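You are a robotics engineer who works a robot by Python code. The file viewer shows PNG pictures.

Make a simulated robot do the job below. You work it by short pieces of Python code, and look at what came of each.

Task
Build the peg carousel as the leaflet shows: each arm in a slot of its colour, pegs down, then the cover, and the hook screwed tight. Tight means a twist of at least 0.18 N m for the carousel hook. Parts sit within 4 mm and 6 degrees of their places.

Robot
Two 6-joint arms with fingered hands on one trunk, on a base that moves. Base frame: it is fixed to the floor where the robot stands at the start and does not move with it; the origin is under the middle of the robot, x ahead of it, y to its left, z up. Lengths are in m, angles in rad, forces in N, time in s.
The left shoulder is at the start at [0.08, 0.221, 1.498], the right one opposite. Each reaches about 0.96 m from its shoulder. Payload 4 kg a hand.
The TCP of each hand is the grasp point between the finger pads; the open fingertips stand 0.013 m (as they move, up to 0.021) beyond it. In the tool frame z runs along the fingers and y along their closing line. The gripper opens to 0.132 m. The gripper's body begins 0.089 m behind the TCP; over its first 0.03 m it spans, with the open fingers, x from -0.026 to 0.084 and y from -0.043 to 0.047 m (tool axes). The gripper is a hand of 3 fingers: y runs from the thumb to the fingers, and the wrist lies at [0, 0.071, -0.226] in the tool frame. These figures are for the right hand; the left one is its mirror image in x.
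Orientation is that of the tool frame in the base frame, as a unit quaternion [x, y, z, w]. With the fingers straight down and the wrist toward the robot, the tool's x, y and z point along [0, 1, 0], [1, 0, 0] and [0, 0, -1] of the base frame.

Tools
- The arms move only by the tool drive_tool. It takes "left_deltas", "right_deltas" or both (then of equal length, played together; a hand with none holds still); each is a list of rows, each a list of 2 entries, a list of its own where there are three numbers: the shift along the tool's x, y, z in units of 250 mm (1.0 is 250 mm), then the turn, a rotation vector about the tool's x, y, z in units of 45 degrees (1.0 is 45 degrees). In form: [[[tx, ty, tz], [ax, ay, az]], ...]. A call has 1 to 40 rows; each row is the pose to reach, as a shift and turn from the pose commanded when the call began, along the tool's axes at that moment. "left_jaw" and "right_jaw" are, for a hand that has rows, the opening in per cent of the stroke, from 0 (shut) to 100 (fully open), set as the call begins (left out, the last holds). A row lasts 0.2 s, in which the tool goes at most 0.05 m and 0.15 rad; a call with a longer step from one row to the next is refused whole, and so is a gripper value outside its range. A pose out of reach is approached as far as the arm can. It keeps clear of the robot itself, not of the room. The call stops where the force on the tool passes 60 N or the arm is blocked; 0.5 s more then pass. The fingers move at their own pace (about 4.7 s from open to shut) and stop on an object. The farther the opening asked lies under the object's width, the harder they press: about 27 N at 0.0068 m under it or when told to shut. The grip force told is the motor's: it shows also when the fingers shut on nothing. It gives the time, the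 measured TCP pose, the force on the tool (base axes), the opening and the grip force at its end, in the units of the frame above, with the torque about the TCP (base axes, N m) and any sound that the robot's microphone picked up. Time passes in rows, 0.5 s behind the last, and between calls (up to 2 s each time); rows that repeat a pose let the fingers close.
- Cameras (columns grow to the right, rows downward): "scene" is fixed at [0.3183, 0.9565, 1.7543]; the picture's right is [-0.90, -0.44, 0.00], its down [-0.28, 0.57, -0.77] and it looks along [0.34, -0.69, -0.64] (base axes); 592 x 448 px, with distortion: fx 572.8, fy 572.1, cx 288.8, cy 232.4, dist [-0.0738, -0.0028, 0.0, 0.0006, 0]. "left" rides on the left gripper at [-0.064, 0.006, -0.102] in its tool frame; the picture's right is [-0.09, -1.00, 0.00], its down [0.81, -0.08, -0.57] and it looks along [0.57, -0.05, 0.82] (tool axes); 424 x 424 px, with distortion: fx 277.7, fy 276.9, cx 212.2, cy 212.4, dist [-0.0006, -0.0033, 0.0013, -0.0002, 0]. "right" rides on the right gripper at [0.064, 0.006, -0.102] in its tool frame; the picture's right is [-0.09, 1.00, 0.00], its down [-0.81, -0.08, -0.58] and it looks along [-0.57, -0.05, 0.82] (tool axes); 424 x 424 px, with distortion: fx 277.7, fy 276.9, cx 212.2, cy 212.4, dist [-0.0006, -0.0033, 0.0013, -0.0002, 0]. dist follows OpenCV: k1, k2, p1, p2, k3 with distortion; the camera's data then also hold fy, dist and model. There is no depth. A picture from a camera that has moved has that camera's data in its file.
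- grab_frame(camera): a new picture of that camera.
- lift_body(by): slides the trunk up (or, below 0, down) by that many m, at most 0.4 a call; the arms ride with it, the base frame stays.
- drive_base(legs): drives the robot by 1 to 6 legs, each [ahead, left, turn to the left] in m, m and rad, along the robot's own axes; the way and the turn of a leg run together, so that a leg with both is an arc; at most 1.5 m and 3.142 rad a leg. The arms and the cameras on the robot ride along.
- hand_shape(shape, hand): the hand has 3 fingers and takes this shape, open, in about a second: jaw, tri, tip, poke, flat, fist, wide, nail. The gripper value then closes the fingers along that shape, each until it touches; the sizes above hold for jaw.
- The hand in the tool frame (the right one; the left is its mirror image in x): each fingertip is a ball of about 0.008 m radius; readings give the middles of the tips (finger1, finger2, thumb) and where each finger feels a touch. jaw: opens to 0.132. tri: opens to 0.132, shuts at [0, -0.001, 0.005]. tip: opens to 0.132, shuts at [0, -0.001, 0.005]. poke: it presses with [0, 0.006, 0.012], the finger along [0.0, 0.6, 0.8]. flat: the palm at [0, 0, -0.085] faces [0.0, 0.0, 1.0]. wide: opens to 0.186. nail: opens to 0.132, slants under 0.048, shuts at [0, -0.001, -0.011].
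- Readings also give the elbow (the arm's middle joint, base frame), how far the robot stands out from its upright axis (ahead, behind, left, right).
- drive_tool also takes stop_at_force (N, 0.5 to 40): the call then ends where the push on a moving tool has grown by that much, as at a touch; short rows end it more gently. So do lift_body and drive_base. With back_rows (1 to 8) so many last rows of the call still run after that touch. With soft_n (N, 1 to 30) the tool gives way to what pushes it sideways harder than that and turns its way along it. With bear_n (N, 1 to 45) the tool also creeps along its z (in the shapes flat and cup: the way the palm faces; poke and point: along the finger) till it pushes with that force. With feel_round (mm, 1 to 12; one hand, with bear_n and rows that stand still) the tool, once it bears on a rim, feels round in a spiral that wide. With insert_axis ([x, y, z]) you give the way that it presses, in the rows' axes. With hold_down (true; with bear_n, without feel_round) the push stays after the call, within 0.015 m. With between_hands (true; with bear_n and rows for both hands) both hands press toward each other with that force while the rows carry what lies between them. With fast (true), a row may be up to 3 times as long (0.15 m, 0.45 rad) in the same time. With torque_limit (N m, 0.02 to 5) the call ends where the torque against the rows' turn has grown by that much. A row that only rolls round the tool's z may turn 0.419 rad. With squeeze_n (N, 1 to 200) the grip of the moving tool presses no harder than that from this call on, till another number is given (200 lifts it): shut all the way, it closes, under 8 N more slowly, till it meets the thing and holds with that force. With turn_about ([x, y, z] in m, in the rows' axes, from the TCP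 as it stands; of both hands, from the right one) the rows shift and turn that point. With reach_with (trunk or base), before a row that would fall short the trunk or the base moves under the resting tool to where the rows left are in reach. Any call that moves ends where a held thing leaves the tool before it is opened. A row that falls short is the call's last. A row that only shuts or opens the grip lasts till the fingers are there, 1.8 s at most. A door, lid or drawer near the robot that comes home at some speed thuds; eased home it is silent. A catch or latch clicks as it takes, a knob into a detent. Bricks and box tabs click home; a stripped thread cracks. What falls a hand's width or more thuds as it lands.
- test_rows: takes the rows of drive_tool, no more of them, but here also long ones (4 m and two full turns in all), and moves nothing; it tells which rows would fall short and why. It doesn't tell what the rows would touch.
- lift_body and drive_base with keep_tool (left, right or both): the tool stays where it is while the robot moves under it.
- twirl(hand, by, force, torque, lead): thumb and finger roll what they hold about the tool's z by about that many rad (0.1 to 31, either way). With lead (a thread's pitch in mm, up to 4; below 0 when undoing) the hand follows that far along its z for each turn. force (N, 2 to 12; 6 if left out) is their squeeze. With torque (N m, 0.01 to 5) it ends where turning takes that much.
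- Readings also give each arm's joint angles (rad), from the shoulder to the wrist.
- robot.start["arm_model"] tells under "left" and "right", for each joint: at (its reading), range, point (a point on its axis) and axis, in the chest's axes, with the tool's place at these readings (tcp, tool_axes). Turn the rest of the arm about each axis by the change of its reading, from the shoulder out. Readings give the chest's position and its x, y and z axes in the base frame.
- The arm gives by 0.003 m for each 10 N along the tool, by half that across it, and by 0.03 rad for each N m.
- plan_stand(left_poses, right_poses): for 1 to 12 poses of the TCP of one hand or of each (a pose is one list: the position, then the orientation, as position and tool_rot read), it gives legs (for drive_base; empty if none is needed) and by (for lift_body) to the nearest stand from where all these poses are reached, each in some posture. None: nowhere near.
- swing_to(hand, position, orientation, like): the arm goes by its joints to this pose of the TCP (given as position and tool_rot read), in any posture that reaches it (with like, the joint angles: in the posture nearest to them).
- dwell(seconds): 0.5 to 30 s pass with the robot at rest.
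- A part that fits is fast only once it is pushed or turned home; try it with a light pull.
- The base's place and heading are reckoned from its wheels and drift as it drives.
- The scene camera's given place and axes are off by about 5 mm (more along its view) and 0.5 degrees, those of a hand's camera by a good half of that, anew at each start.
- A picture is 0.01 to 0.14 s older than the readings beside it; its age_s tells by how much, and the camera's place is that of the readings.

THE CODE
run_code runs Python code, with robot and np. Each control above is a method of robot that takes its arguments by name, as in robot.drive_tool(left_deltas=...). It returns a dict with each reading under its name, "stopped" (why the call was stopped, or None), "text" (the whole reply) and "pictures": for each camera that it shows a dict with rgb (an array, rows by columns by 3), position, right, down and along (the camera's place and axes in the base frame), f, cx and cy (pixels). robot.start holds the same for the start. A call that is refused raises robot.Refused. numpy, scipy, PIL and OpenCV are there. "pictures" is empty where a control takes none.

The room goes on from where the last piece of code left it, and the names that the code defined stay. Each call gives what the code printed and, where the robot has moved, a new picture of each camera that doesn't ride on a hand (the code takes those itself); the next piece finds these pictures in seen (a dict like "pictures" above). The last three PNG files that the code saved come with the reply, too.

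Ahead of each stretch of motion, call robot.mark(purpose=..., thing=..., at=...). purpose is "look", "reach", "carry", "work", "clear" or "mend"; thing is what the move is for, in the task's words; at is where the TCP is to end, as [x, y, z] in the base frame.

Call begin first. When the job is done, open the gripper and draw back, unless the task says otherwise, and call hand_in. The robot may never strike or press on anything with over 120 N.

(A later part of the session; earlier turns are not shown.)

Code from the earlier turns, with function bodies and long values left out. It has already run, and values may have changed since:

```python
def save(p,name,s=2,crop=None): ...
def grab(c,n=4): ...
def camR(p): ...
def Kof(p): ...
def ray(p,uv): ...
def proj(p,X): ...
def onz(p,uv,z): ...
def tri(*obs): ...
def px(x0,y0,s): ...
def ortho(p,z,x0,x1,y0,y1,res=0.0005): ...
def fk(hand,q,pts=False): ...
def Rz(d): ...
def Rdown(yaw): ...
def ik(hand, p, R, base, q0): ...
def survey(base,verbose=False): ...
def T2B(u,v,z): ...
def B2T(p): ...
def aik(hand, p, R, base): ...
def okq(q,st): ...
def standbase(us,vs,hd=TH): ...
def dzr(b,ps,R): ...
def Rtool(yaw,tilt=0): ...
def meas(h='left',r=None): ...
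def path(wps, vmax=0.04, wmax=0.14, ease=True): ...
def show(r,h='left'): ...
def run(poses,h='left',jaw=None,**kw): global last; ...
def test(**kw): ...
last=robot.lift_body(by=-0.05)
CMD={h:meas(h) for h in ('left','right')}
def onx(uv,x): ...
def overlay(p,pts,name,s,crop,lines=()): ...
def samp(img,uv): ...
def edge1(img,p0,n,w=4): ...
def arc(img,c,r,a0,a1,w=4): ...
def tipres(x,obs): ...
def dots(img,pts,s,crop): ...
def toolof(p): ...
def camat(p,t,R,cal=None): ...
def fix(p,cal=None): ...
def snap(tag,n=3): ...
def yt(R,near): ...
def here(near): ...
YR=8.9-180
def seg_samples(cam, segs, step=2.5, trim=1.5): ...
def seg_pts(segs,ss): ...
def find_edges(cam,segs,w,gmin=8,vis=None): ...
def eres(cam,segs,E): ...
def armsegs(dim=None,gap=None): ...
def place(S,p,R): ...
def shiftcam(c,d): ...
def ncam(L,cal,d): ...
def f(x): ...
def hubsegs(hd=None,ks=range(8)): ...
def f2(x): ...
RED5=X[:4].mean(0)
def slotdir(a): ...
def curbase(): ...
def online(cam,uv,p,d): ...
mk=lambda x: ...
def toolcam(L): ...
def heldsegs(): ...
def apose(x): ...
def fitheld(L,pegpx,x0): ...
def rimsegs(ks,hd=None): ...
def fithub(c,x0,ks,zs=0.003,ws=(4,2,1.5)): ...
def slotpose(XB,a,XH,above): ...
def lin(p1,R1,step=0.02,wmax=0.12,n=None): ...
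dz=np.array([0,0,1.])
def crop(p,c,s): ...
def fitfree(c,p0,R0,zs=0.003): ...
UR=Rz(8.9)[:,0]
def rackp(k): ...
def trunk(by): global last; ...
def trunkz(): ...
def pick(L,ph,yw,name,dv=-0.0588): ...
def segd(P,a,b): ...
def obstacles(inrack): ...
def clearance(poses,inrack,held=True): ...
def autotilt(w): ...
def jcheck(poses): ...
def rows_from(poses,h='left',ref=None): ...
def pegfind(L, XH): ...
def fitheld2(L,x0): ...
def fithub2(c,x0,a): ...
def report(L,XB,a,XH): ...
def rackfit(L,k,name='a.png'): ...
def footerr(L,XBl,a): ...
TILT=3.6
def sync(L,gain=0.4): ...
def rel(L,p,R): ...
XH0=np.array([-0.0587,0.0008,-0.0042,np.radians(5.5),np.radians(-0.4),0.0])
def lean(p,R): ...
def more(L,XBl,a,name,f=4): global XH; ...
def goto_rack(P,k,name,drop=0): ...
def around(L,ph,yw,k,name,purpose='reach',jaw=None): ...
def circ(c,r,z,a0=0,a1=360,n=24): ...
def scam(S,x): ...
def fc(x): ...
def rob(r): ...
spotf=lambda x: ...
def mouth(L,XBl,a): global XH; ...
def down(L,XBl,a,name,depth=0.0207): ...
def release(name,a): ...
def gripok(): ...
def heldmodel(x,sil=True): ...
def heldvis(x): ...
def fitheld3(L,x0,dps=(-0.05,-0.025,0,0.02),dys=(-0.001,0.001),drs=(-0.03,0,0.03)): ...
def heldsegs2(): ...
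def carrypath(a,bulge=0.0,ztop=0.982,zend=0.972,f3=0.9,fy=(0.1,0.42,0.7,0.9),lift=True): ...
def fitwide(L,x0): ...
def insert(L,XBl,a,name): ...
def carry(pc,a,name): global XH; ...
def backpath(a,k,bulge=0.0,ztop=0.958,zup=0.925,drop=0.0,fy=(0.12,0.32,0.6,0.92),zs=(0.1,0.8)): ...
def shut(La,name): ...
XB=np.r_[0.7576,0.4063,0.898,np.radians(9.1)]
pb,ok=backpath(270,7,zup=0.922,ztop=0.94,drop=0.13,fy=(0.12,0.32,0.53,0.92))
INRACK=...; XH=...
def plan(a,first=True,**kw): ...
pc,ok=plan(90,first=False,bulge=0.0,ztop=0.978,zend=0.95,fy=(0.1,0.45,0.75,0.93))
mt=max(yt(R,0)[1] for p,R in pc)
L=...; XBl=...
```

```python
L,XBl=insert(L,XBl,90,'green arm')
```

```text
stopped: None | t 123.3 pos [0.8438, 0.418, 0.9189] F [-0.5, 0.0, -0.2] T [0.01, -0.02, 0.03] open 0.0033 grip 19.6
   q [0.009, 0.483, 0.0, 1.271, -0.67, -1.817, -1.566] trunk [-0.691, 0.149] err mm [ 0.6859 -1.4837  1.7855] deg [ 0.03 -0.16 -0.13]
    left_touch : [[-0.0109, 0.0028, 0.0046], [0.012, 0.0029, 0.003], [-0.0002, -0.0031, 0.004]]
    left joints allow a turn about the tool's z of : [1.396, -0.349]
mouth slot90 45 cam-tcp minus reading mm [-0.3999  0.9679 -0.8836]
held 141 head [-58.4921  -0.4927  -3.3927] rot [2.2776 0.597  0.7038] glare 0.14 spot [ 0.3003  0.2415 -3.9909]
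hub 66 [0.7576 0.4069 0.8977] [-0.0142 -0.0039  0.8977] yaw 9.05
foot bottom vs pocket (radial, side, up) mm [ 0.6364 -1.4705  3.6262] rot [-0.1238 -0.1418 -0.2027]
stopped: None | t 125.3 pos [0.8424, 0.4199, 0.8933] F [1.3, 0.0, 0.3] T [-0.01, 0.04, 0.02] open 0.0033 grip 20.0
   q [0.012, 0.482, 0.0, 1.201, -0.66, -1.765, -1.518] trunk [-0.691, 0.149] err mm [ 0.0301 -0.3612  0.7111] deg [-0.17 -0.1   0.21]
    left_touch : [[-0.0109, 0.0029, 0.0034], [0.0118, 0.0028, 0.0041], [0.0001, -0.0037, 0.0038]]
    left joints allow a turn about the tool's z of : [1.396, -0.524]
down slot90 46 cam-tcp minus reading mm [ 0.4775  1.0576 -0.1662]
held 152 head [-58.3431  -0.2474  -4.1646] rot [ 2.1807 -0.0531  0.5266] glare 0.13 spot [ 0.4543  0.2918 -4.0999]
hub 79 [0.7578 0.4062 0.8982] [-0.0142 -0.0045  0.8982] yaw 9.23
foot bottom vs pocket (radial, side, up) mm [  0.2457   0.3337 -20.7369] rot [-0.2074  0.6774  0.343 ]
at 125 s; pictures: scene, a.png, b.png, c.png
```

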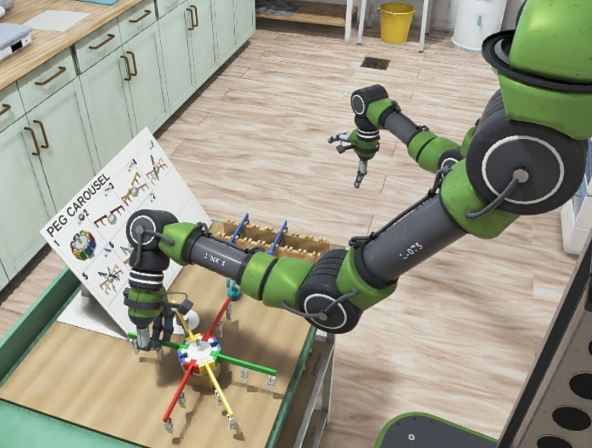

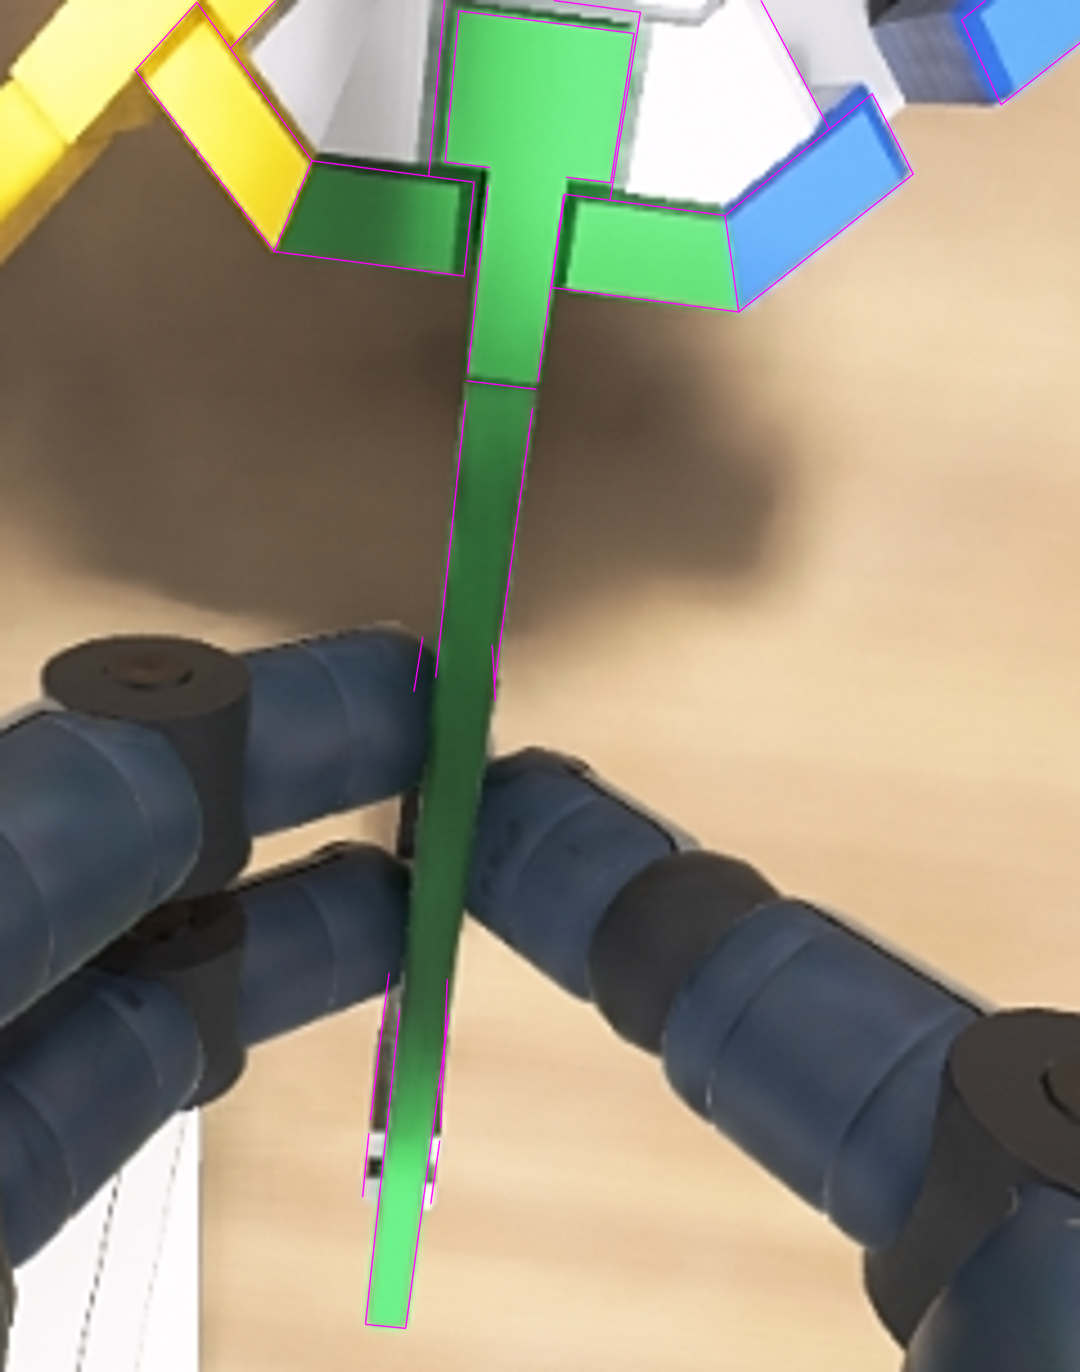

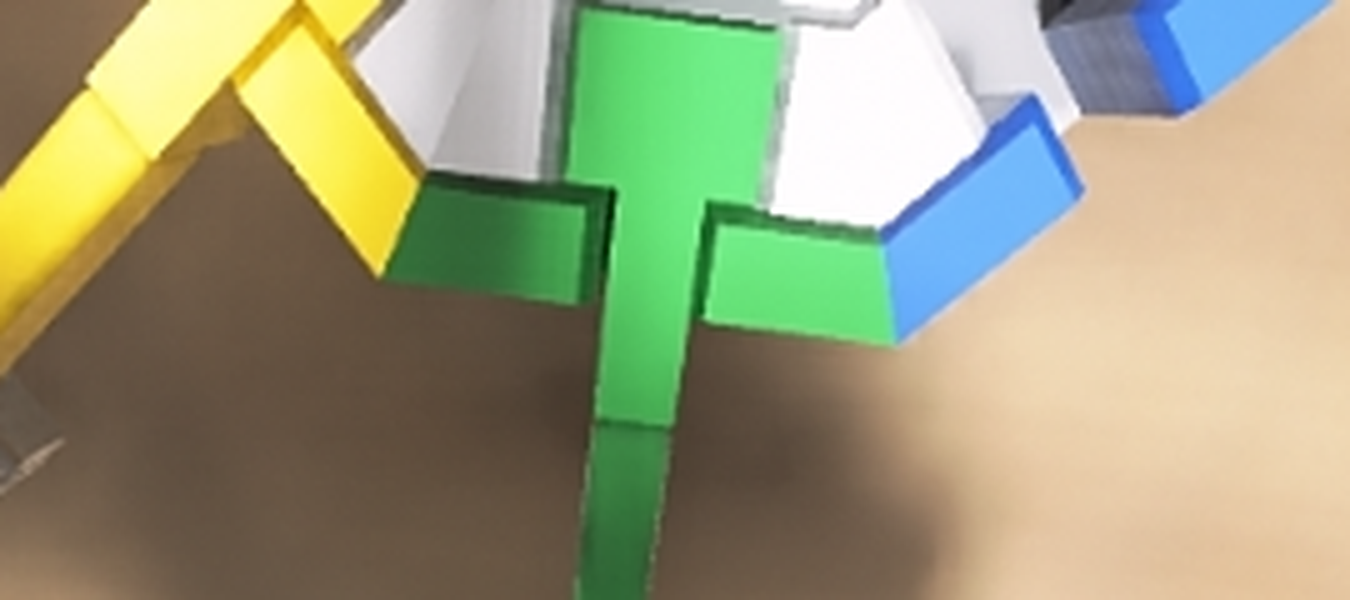

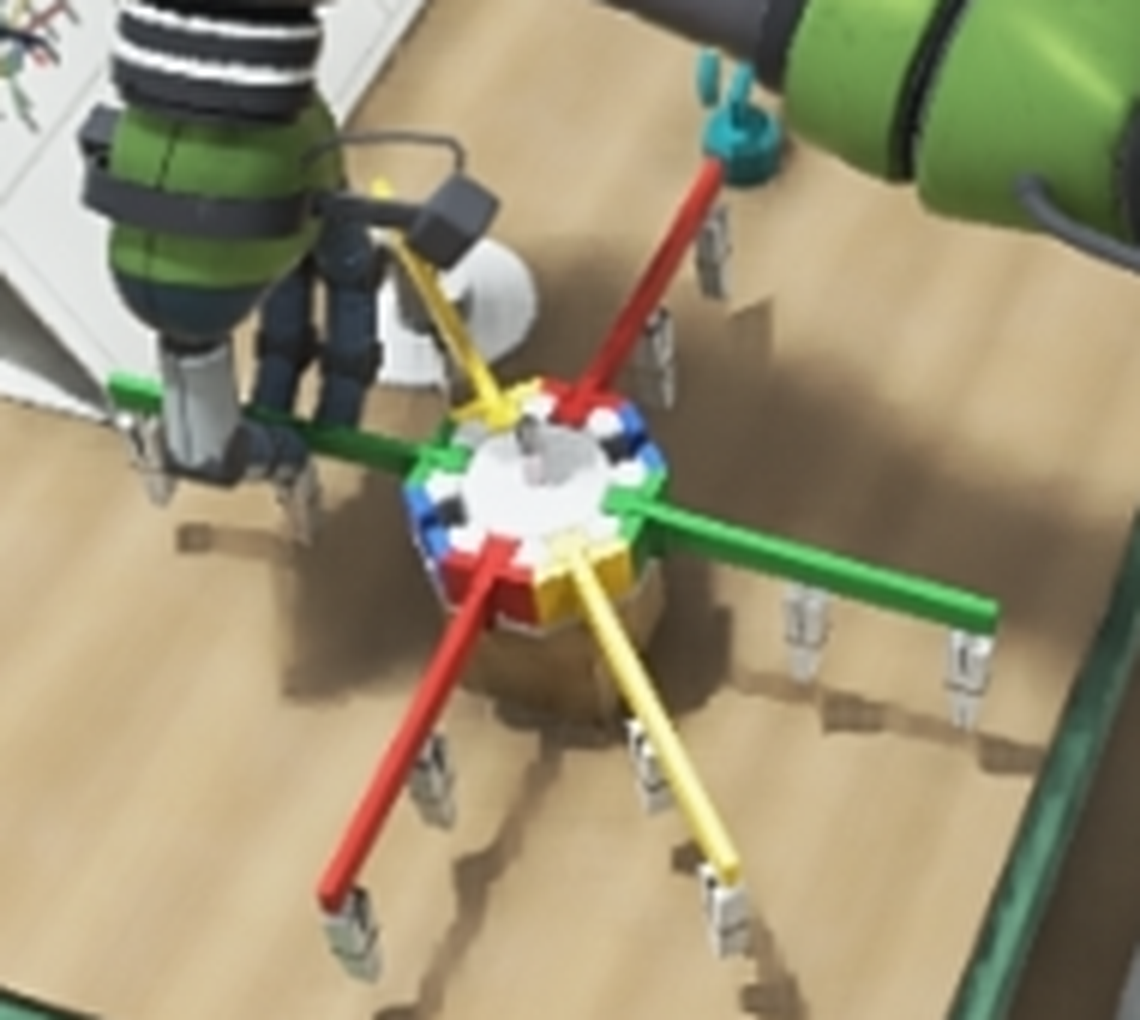

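```python
Lr=release('green arm',90)
pb,ok=backpath(90,6,zup=0.922,ztop=0.942)
if ok:
    La,ph,yw=goto_rack(pb,6,'blue arm')
    save(La['S'],'c.png',6,(110,270,300,440))
    if La['spot'][2]<-0.0022 and abs(La['spot'][1])<0.002:
        Lg,XH=shut(La,'blue arm');INRACK=[3];print(gripok())
        b=curbase()[:3];p,R=slotpose(XB,135,XH,-0.0215);print(dzr(b,[p,p+dz*0.028],R),dzr(b,[rackp(3)-dz*0.003],Rtool(YR,TILT)))
```

```text
stopped: None | t 126.8 pos [0.8446, 0.421, 0.894] F [0.0, 0.2, 0.4] T [-0.01, -0.01, -0.01] open 0.0119 grip 0.1
   q [0.012, 0.483, 0.0, 1.197, -0.66, -1.763, -1.517] trunk [-0.691, 0.149] err mm [2.2625 0.6718 0.2999] deg [-0.08 -0.04  0.1 ]
    left joints allow a turn about the tool's z of : [1.396, -0.524]
released slot90 47 cam-tcp minus reading mm [-1.4144 -0.3676 -0.584 ]
tilts [2.3, 2.3, 2.5, 2.7, 3.0, 3.5, 3.6]
rows 14 q5 min -1.811 q6 -2.3 -1.54 stretch left 0.0219
{'stud': 0.064, 'arm0': 0.063, 'arm180': 0.08, 'arm225': 0.1, 'arm45': 0.027, 'arm270': 0.107, 'arm90': 0.022, 'rack3': 0.089, 'rack6': 0.037, 'hook': 0.039} every row is in reach
stopped: None | t 131.0 pos [0.891, 0.0367, 0.8944] F [0.0, 0.7, 1.1] T [0.01, -0.01, 0.03] open 0.0127 grip 0.1
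   q [-0.552, 0.747, 0.0, 0.75, -0.464, -1.038, -2.29] trunk [-0.691, 0.149] err mm [ 0.3539  1.4767 -2.2315] deg [ 0.02  0.22 -0.05]
    left joints allow a turn about the tool's z of : [0.524, -0.349]
hover blue arm 48 cam-tcp minus reading mm [-0.1932 -0.2387 -0.4355]
rack fit 199 off mm [ 0.4082 -0.2489 -0.0282] yaw 8.97 grip spot in tool [ 1.0634 -1.2278 16.3145]
stopped: None | t 132.2 pos [0.8908, 0.0369, 0.8753] F [-0.3, -0.8, -0.3] T [-0.01, -0.01, 0.0] open 0.0127 grip 0.1
   q [-0.552, 0.777, 0.0, 0.639, -0.489, -0.963, -2.246] trunk [-0.691, 0.149] err mm [0.3485 1.3956 1.4289] deg [ 0.02  0.22 -0.13]
    left joints allow a turn about the tool's z of : [0.524, -0.175]
around blue arm 49 cam-tcp minus reading mm [-1.5484 -1.3981 -1.6978]
rack fit 226 off mm [-1.7003 -0.8301 -1.0359] yaw 8.95 grip spot in tool [ 0.9096  0.5229 -2.968 ]
stopped: None | t 133.7 pos [0.891, 0.0358, 0.8746] F [1.4, -0.3, 0.2] T [-0.03, -0.01, 0.0] open 0.0008 grip 20.1
   q [-0.552, 0.777, 0.0, 0.637, -0.49, -0.962, -2.244] trunk [-0.691, 0.149] err mm [0.9906 0.0378 0.6282] deg [-0.19  0.07 -0.11]
    left_mean force : [1.77, -0.06, 0.14]
    left_touch : [[-0.0124, 0.0041, 0.0039], [0.0121, 0.0038, 0.0051], [0.0001, -0.0018, 0.0042]]
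    right_mean force : [-0.03, -0.09, 0.07]
    left joints allow a turn about the tool's z of : [0.524, -0.175]
[[-0.0114, 0.0082, 0.005], [0.0118, 0.0091, 0.0055], [0.0003, -0.0072, 0.0038]]
grip blue arm 50 cam-tcp minus reading mm [-0.464   0.8314 -0.4762]
held 154 head [-57.7061   1.049   -3.6999] rot [ 3.7631 -0.0749  0.0926] glare 0.05 spot [ 1.0937  1.1415 -3.6199]
True
(0.005, 0.065) (-0.3, 0.055)
at 134 s; pictures: scene, a.png, c.png, b.png
```

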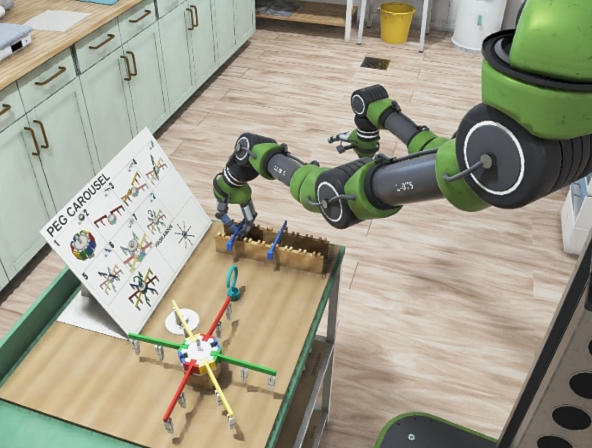

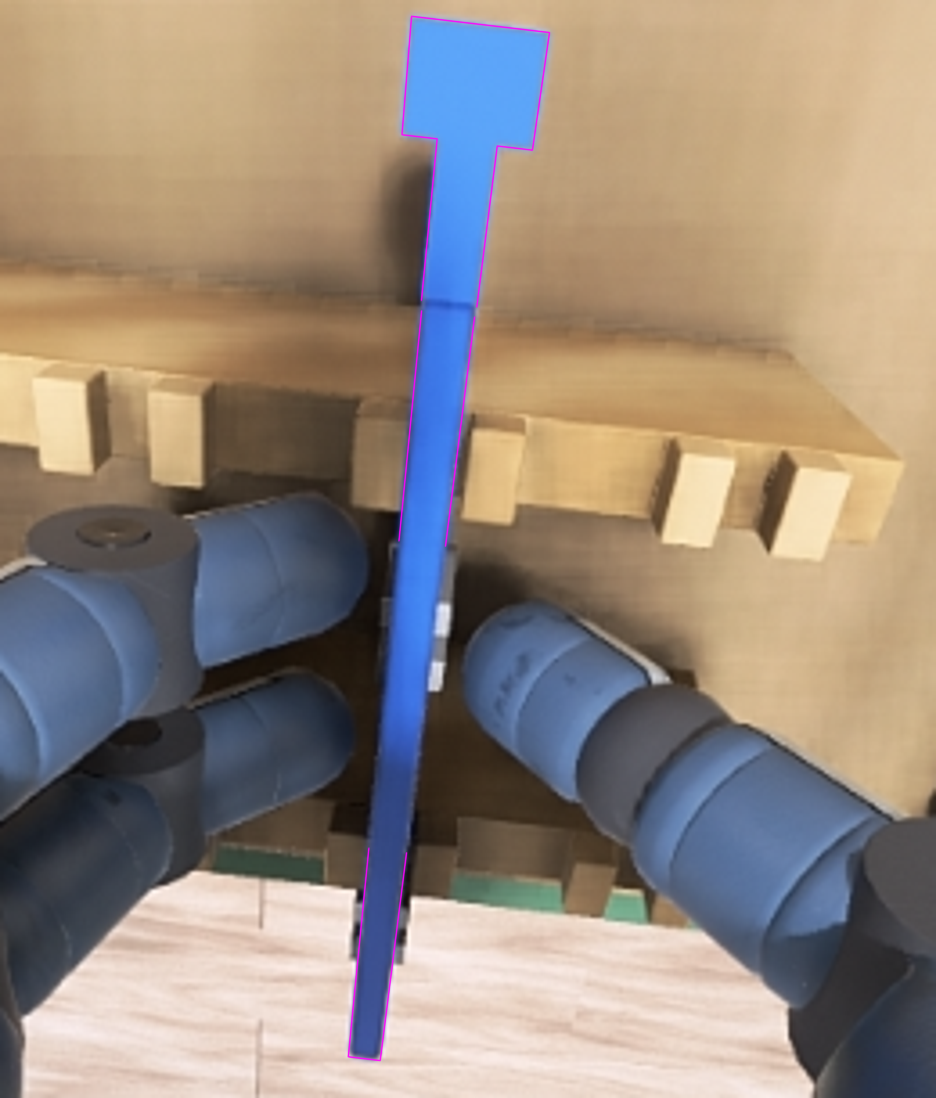

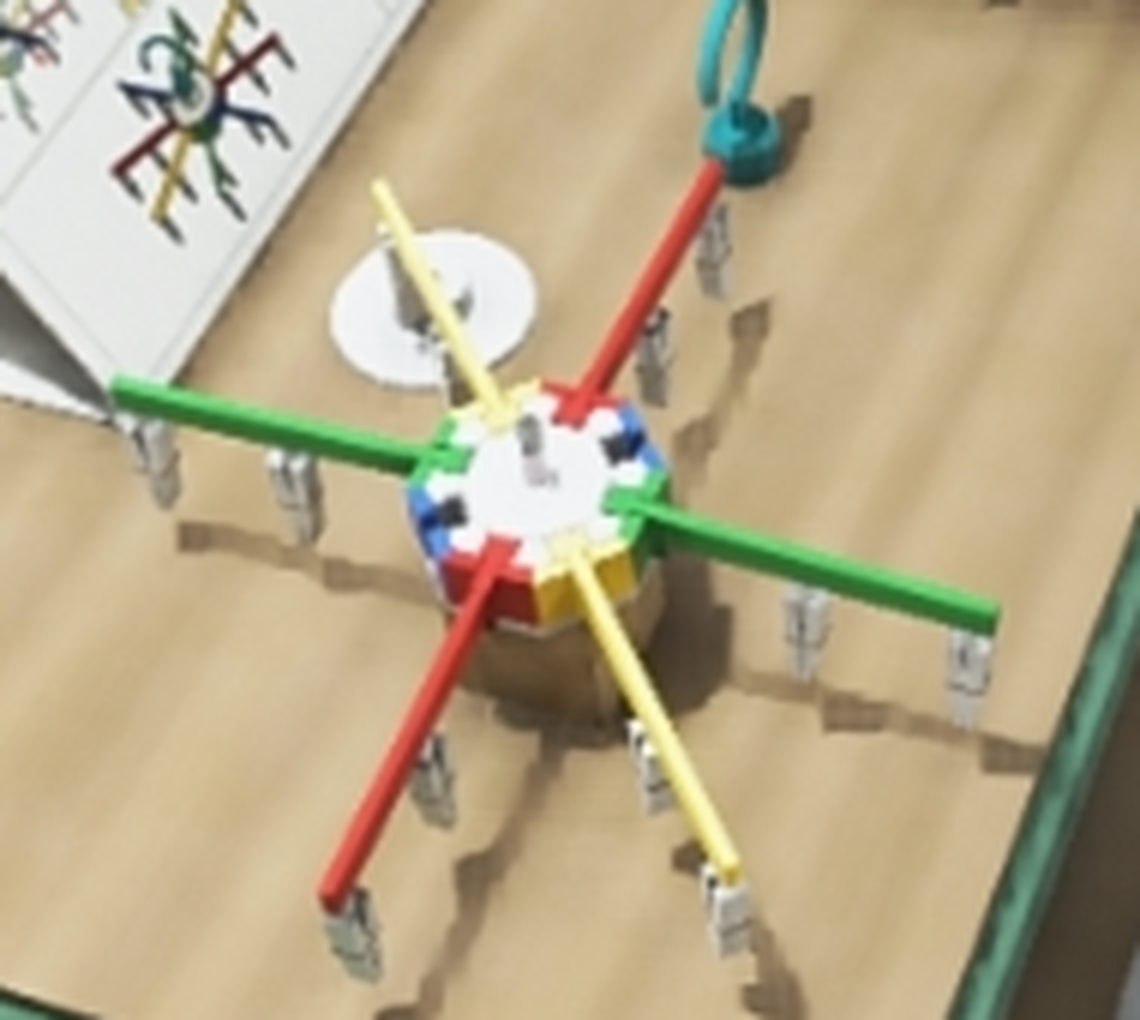

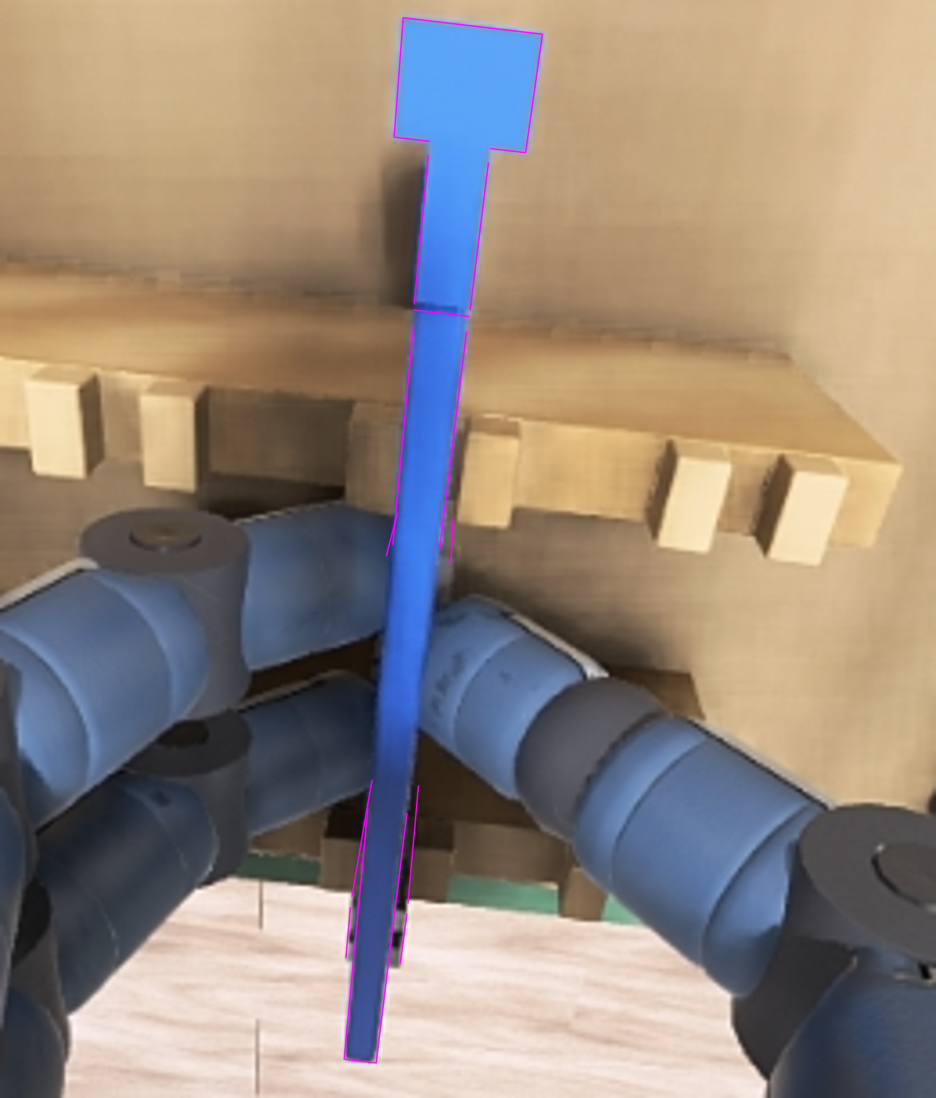

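```python
robot.mark(purpose='carry',thing='blue arm',at=slotpose(XB,135,XH,-0.02)[0].tolist())
trunk(0.1);assert last['stopped'] is None
pc,ok=plan(135,first=False,lift=False,bulge=0.008,ztop=0.98,zend=0.965,fy=(0.13,0.45,0.73,0.9))
if ok and min(clearance(pc,INRACK).values())>0.01: L,XBl=carry(pc,135,'blue arm')
```

```text
stopped: None | t 135.6 pos [0.8915, 0.0349, 0.9732] F [-0.1, 0.9, 0.1] T [0.01, -0.03, -0.01] open 0.0008 grip 20.2
   q [-0.553, 0.778, 0.0, 0.632, -0.492, -0.96, -2.241] trunk [-0.791, 0.049] err mm [ 0.6636 -0.5218 -0.3939] deg [ 0.02  0.04 -0.11]
    left_touch : [[-0.0126, 0.0031, 0.0034], [0.0116, 0.0026, 0.0046], [0.0006, -0.0017, 0.0041]]
tilts [3.8, 3.8, 3.8, 3.8, 9.3, 13.3, 3.8] extra 0
rows 20 q5 min -1.962 q6 -2.22 -0.83 stretch left 0.0203
{'stud': 0.025, 'arm0': 0.06, 'arm180': 0.027, 'arm225': 0.046, 'arm45': 0.018, 'arm270': 0.06, 'arm90': 0.016, 'rack3': 0.104, 'hook': 0.044} every row is in reach
stopped: None | t 140.9 pos [0.8078, 0.4755, 0.9232] F [0.1, -0.3, 0.3] T [-0.02, -0.01, -0.02] open 0.001 grip 19.8
   q [0.159, 0.52, 0.0, 0.937, -0.461, -1.894, -0.836] trunk [-0.791, 0.049] err mm [ 0.9057 -0.4317  1.8884] deg [ 0.28 -0.05 -0.03]
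    left_touch : [[-0.0113, 0.0038, 0.0043], [0.0108, 0.0032, 0.0054], [-0.0002, -0.002, 0.0047]]
    left joints allow a turn about the tool's z of : [2.094, -0.698]
hover slot135 51 cam-tcp minus reading mm [-0.1083  1.0905 -0.8417]
held 88 head [-57.7993   1.6827  -4.1277] rot [ 2.7053 -0.3538 -0.8942] glare 0.14 spot [ 0.9924  0.7569 -3.7864]
held 141 head [-57.8044   1.4069  -4.2464] rot [ 4.2307 -0.4644 -0.334 ] glare 0.14 spot [ 0.9926  1.0469 -3.7829]
held 143 head [-57.8062   1.4369  -4.163 ] rot [ 4.2695 -0.4267 -0.3462] glare 0.14 spot [ 0.9911  1.0656 -3.7388]
held 139 head [-57.8063   1.3675  -4.0971] rot [ 4.2722 -0.3972 -0.3099] glare 0.15 spot [ 0.9914  1.0346 -3.7018]
hub 58 [0.7572 0.4061 0.8975] [-0.0148 -0.0045  0.8975] yaw 9.4
foot bottom vs pocket (radial, side, up) mm [ 1.2525 -0.9785  8.2286] rot [0.3894 0.0543 0.2248]
at 141 s; pictures: scene, a.png, b.png, c.png
```

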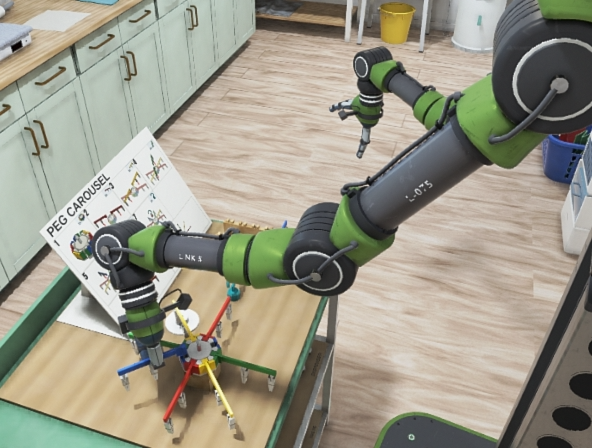

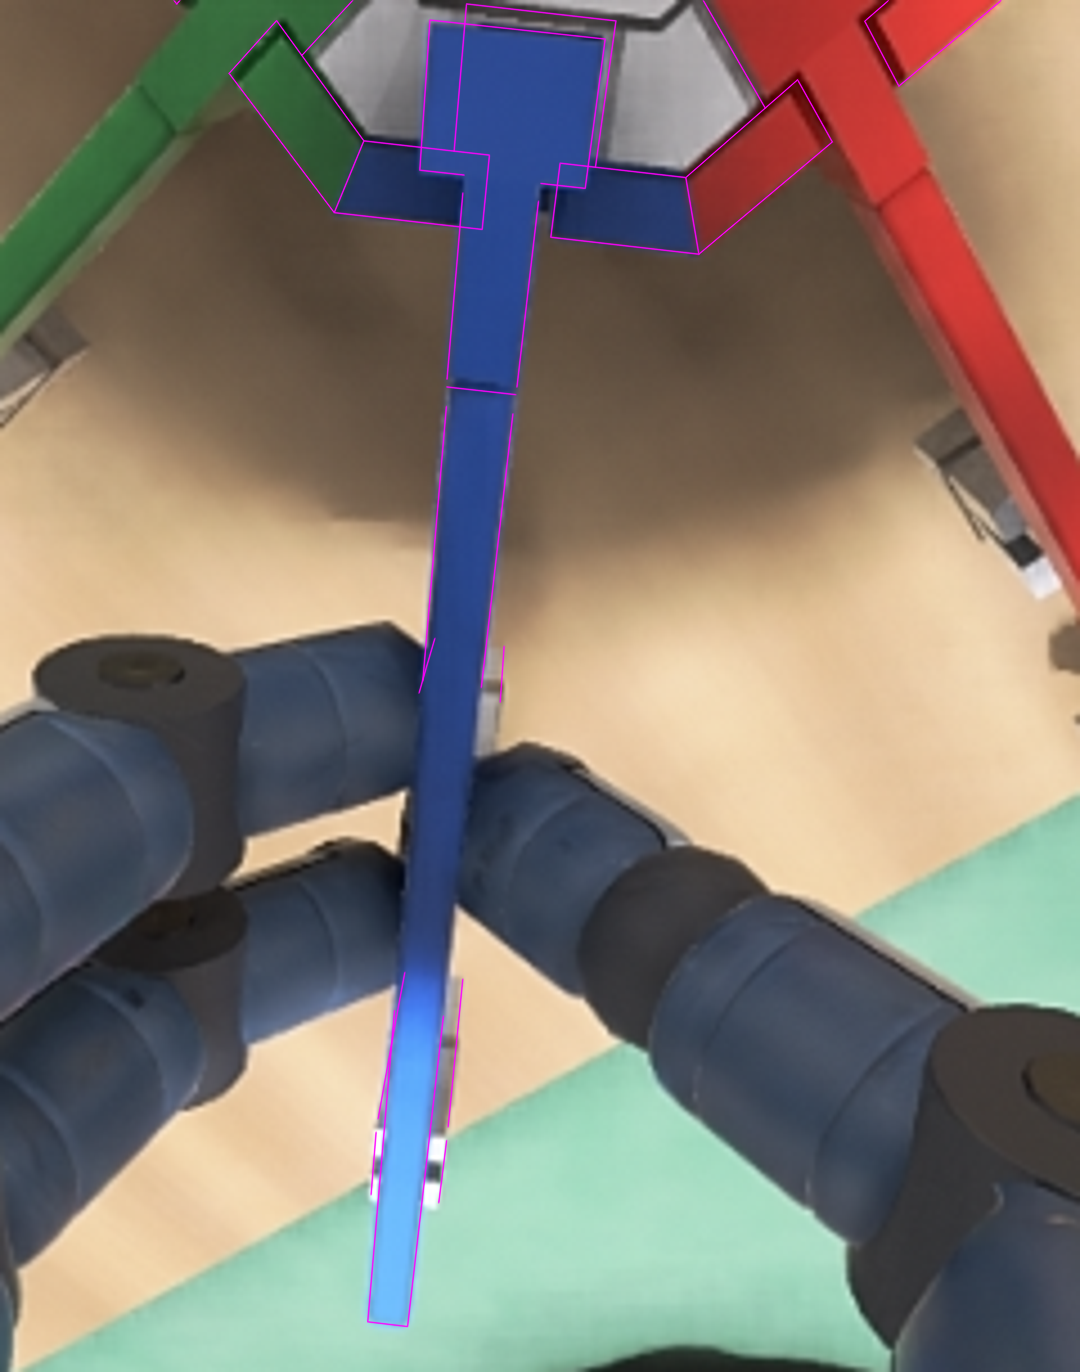

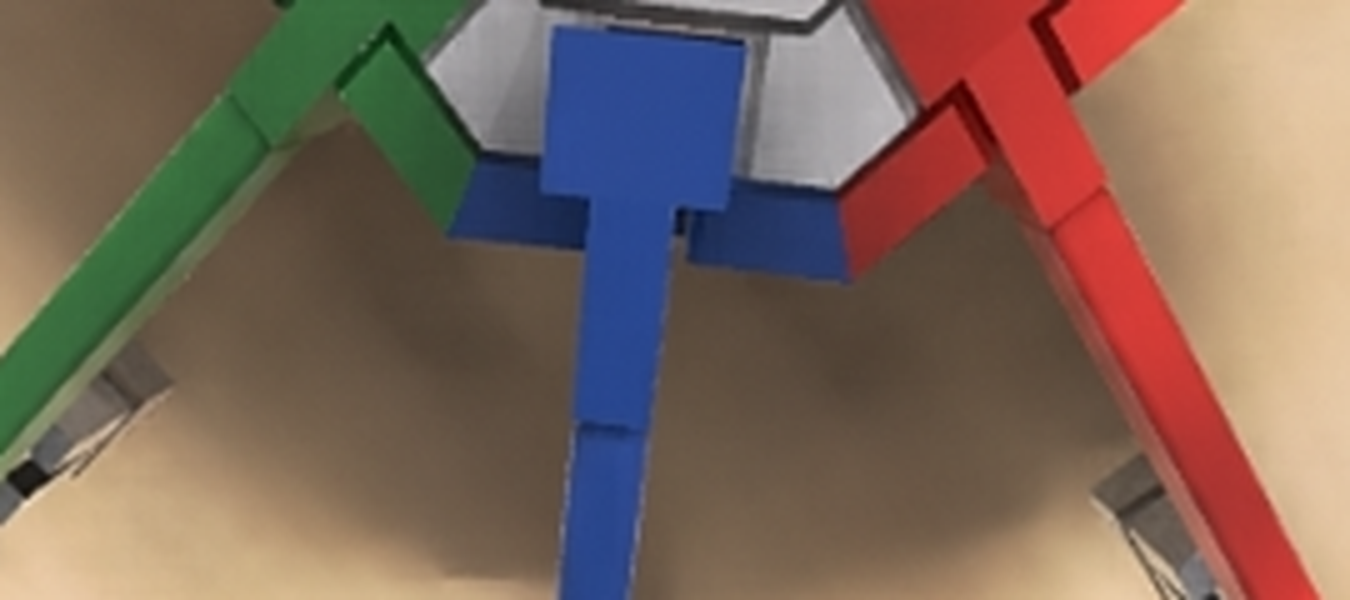

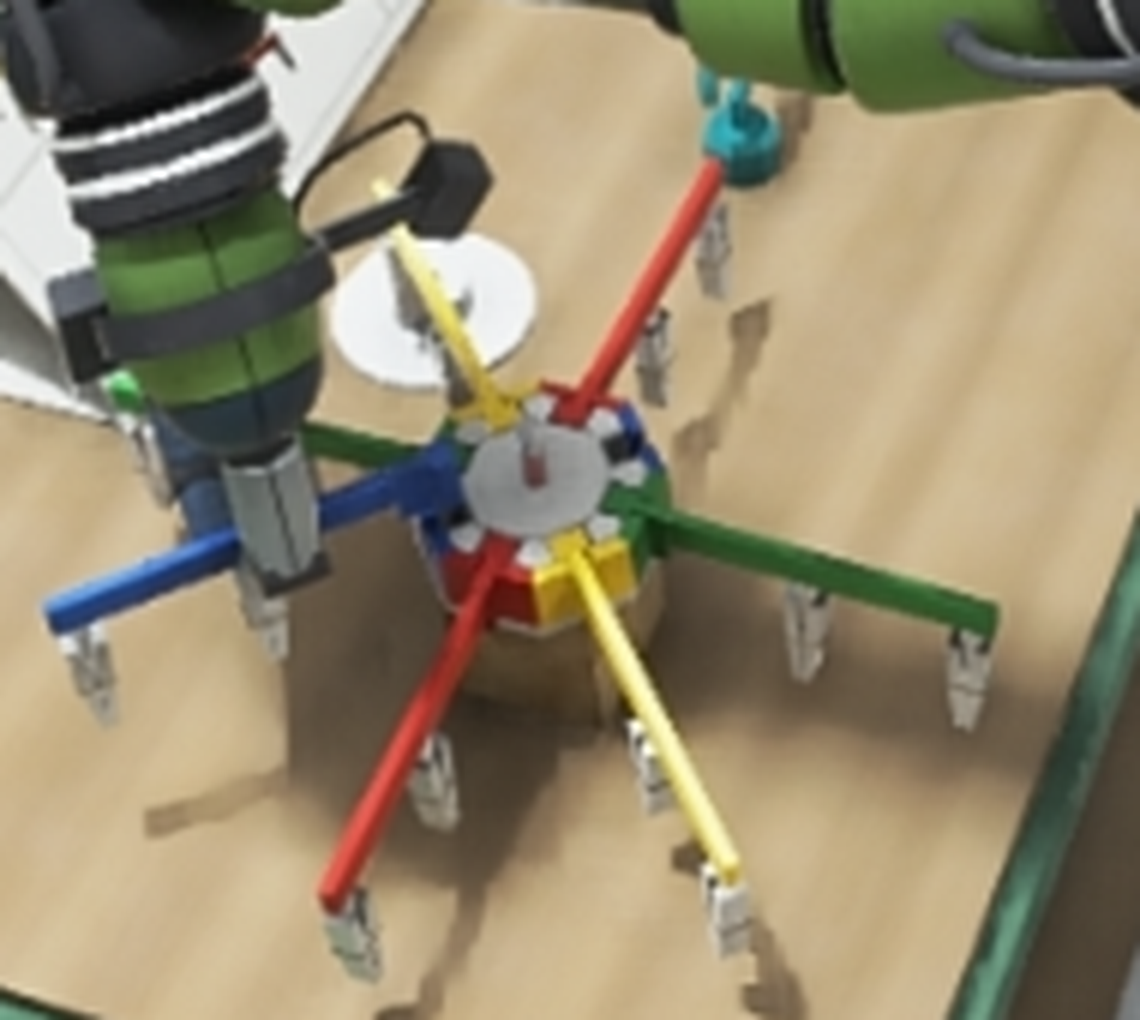

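```python
L,XBl=insert(L,XBl,135,'blue arm')
```

```text
stopped: None | t 142.4 pos [0.8057, 0.4767, 0.9196] F [-1.0, 0.5, -0.7] T [-0.01, -0.01, -0.01] open 0.001 grip 20.1
   q [0.164, 0.506, 0.0, 0.949, -0.456, -1.881, -0.834] trunk [-0.791, 0.049] err mm [-0.2564  1.18    2.5504] deg [ 0.08 -0.3   0.11]
    left_touch : [[-0.0122, 0.0028, 0.0042], [0.0113, 0.0031, 0.0054], [-0.0004, -0.0024, 0.0039]]
    left joints allow a turn about the tool's z of : [2.094, -3.84]
mouth slot135 52 cam-tcp minus reading mm [-0.3921 -0.4114 -1.3786]
held 124 head [-58.0225   1.1154  -4.4798] rot [ 4.2654 -0.5671 -0.1813] glare 0.35 spot [ 0.7743  0.9079 -3.9052]
hub 64 [0.7566 0.4059 0.898 ] [-0.0153 -0.0047  0.898 ] yaw 9.26
foot bottom vs pocket (radial, side, up) mm [-0.1232  0.8689  3.6676] rot [-0.203  -0.0289  0.0394]
stopped: None | t 144.4 pos [0.8061, 0.4767, 0.8931] F [0.4, -1.1, 1.4] T [-0.03, 0.05, 0.04] open 0.0014 grip 19.7
   q [0.164, 0.539, 0.0, 0.817, -0.443, -1.792, -0.791] trunk [-0.791, 0.049] err mm [-0.1169  0.9072  0.1116] deg [-0.19 -0.29  0.1 ]
    left_touch : [[-0.0121, 0.0025, 0.0045], [0.0124, 0.003, 0.0045], [0.0, -0.0019, 0.005]]
    left joints allow a turn about the tool's z of : [2.094, -3.84]
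down slot135 53 cam-tcp minus reading mm [ 1.3485  0.218  -0.3869]
held 134 head [-57.5608   1.2835  -6.6014] rot [ 4.282  -2.5738 -0.1453] glare 0.19 spot [ 1.1797  1.036  -3.9689]
hub 83 [0.7583 0.4066 0.8974] [-0.0135 -0.0043  0.8974] yaw 9.31
foot bottom vs pocket (radial, side, up) mm [ -0.1316   0.4419 -19.1384] rot [-0.1814  1.9816 -0.0717]
at 144 s; pictures: scene, a.png, b.png, c.png
```

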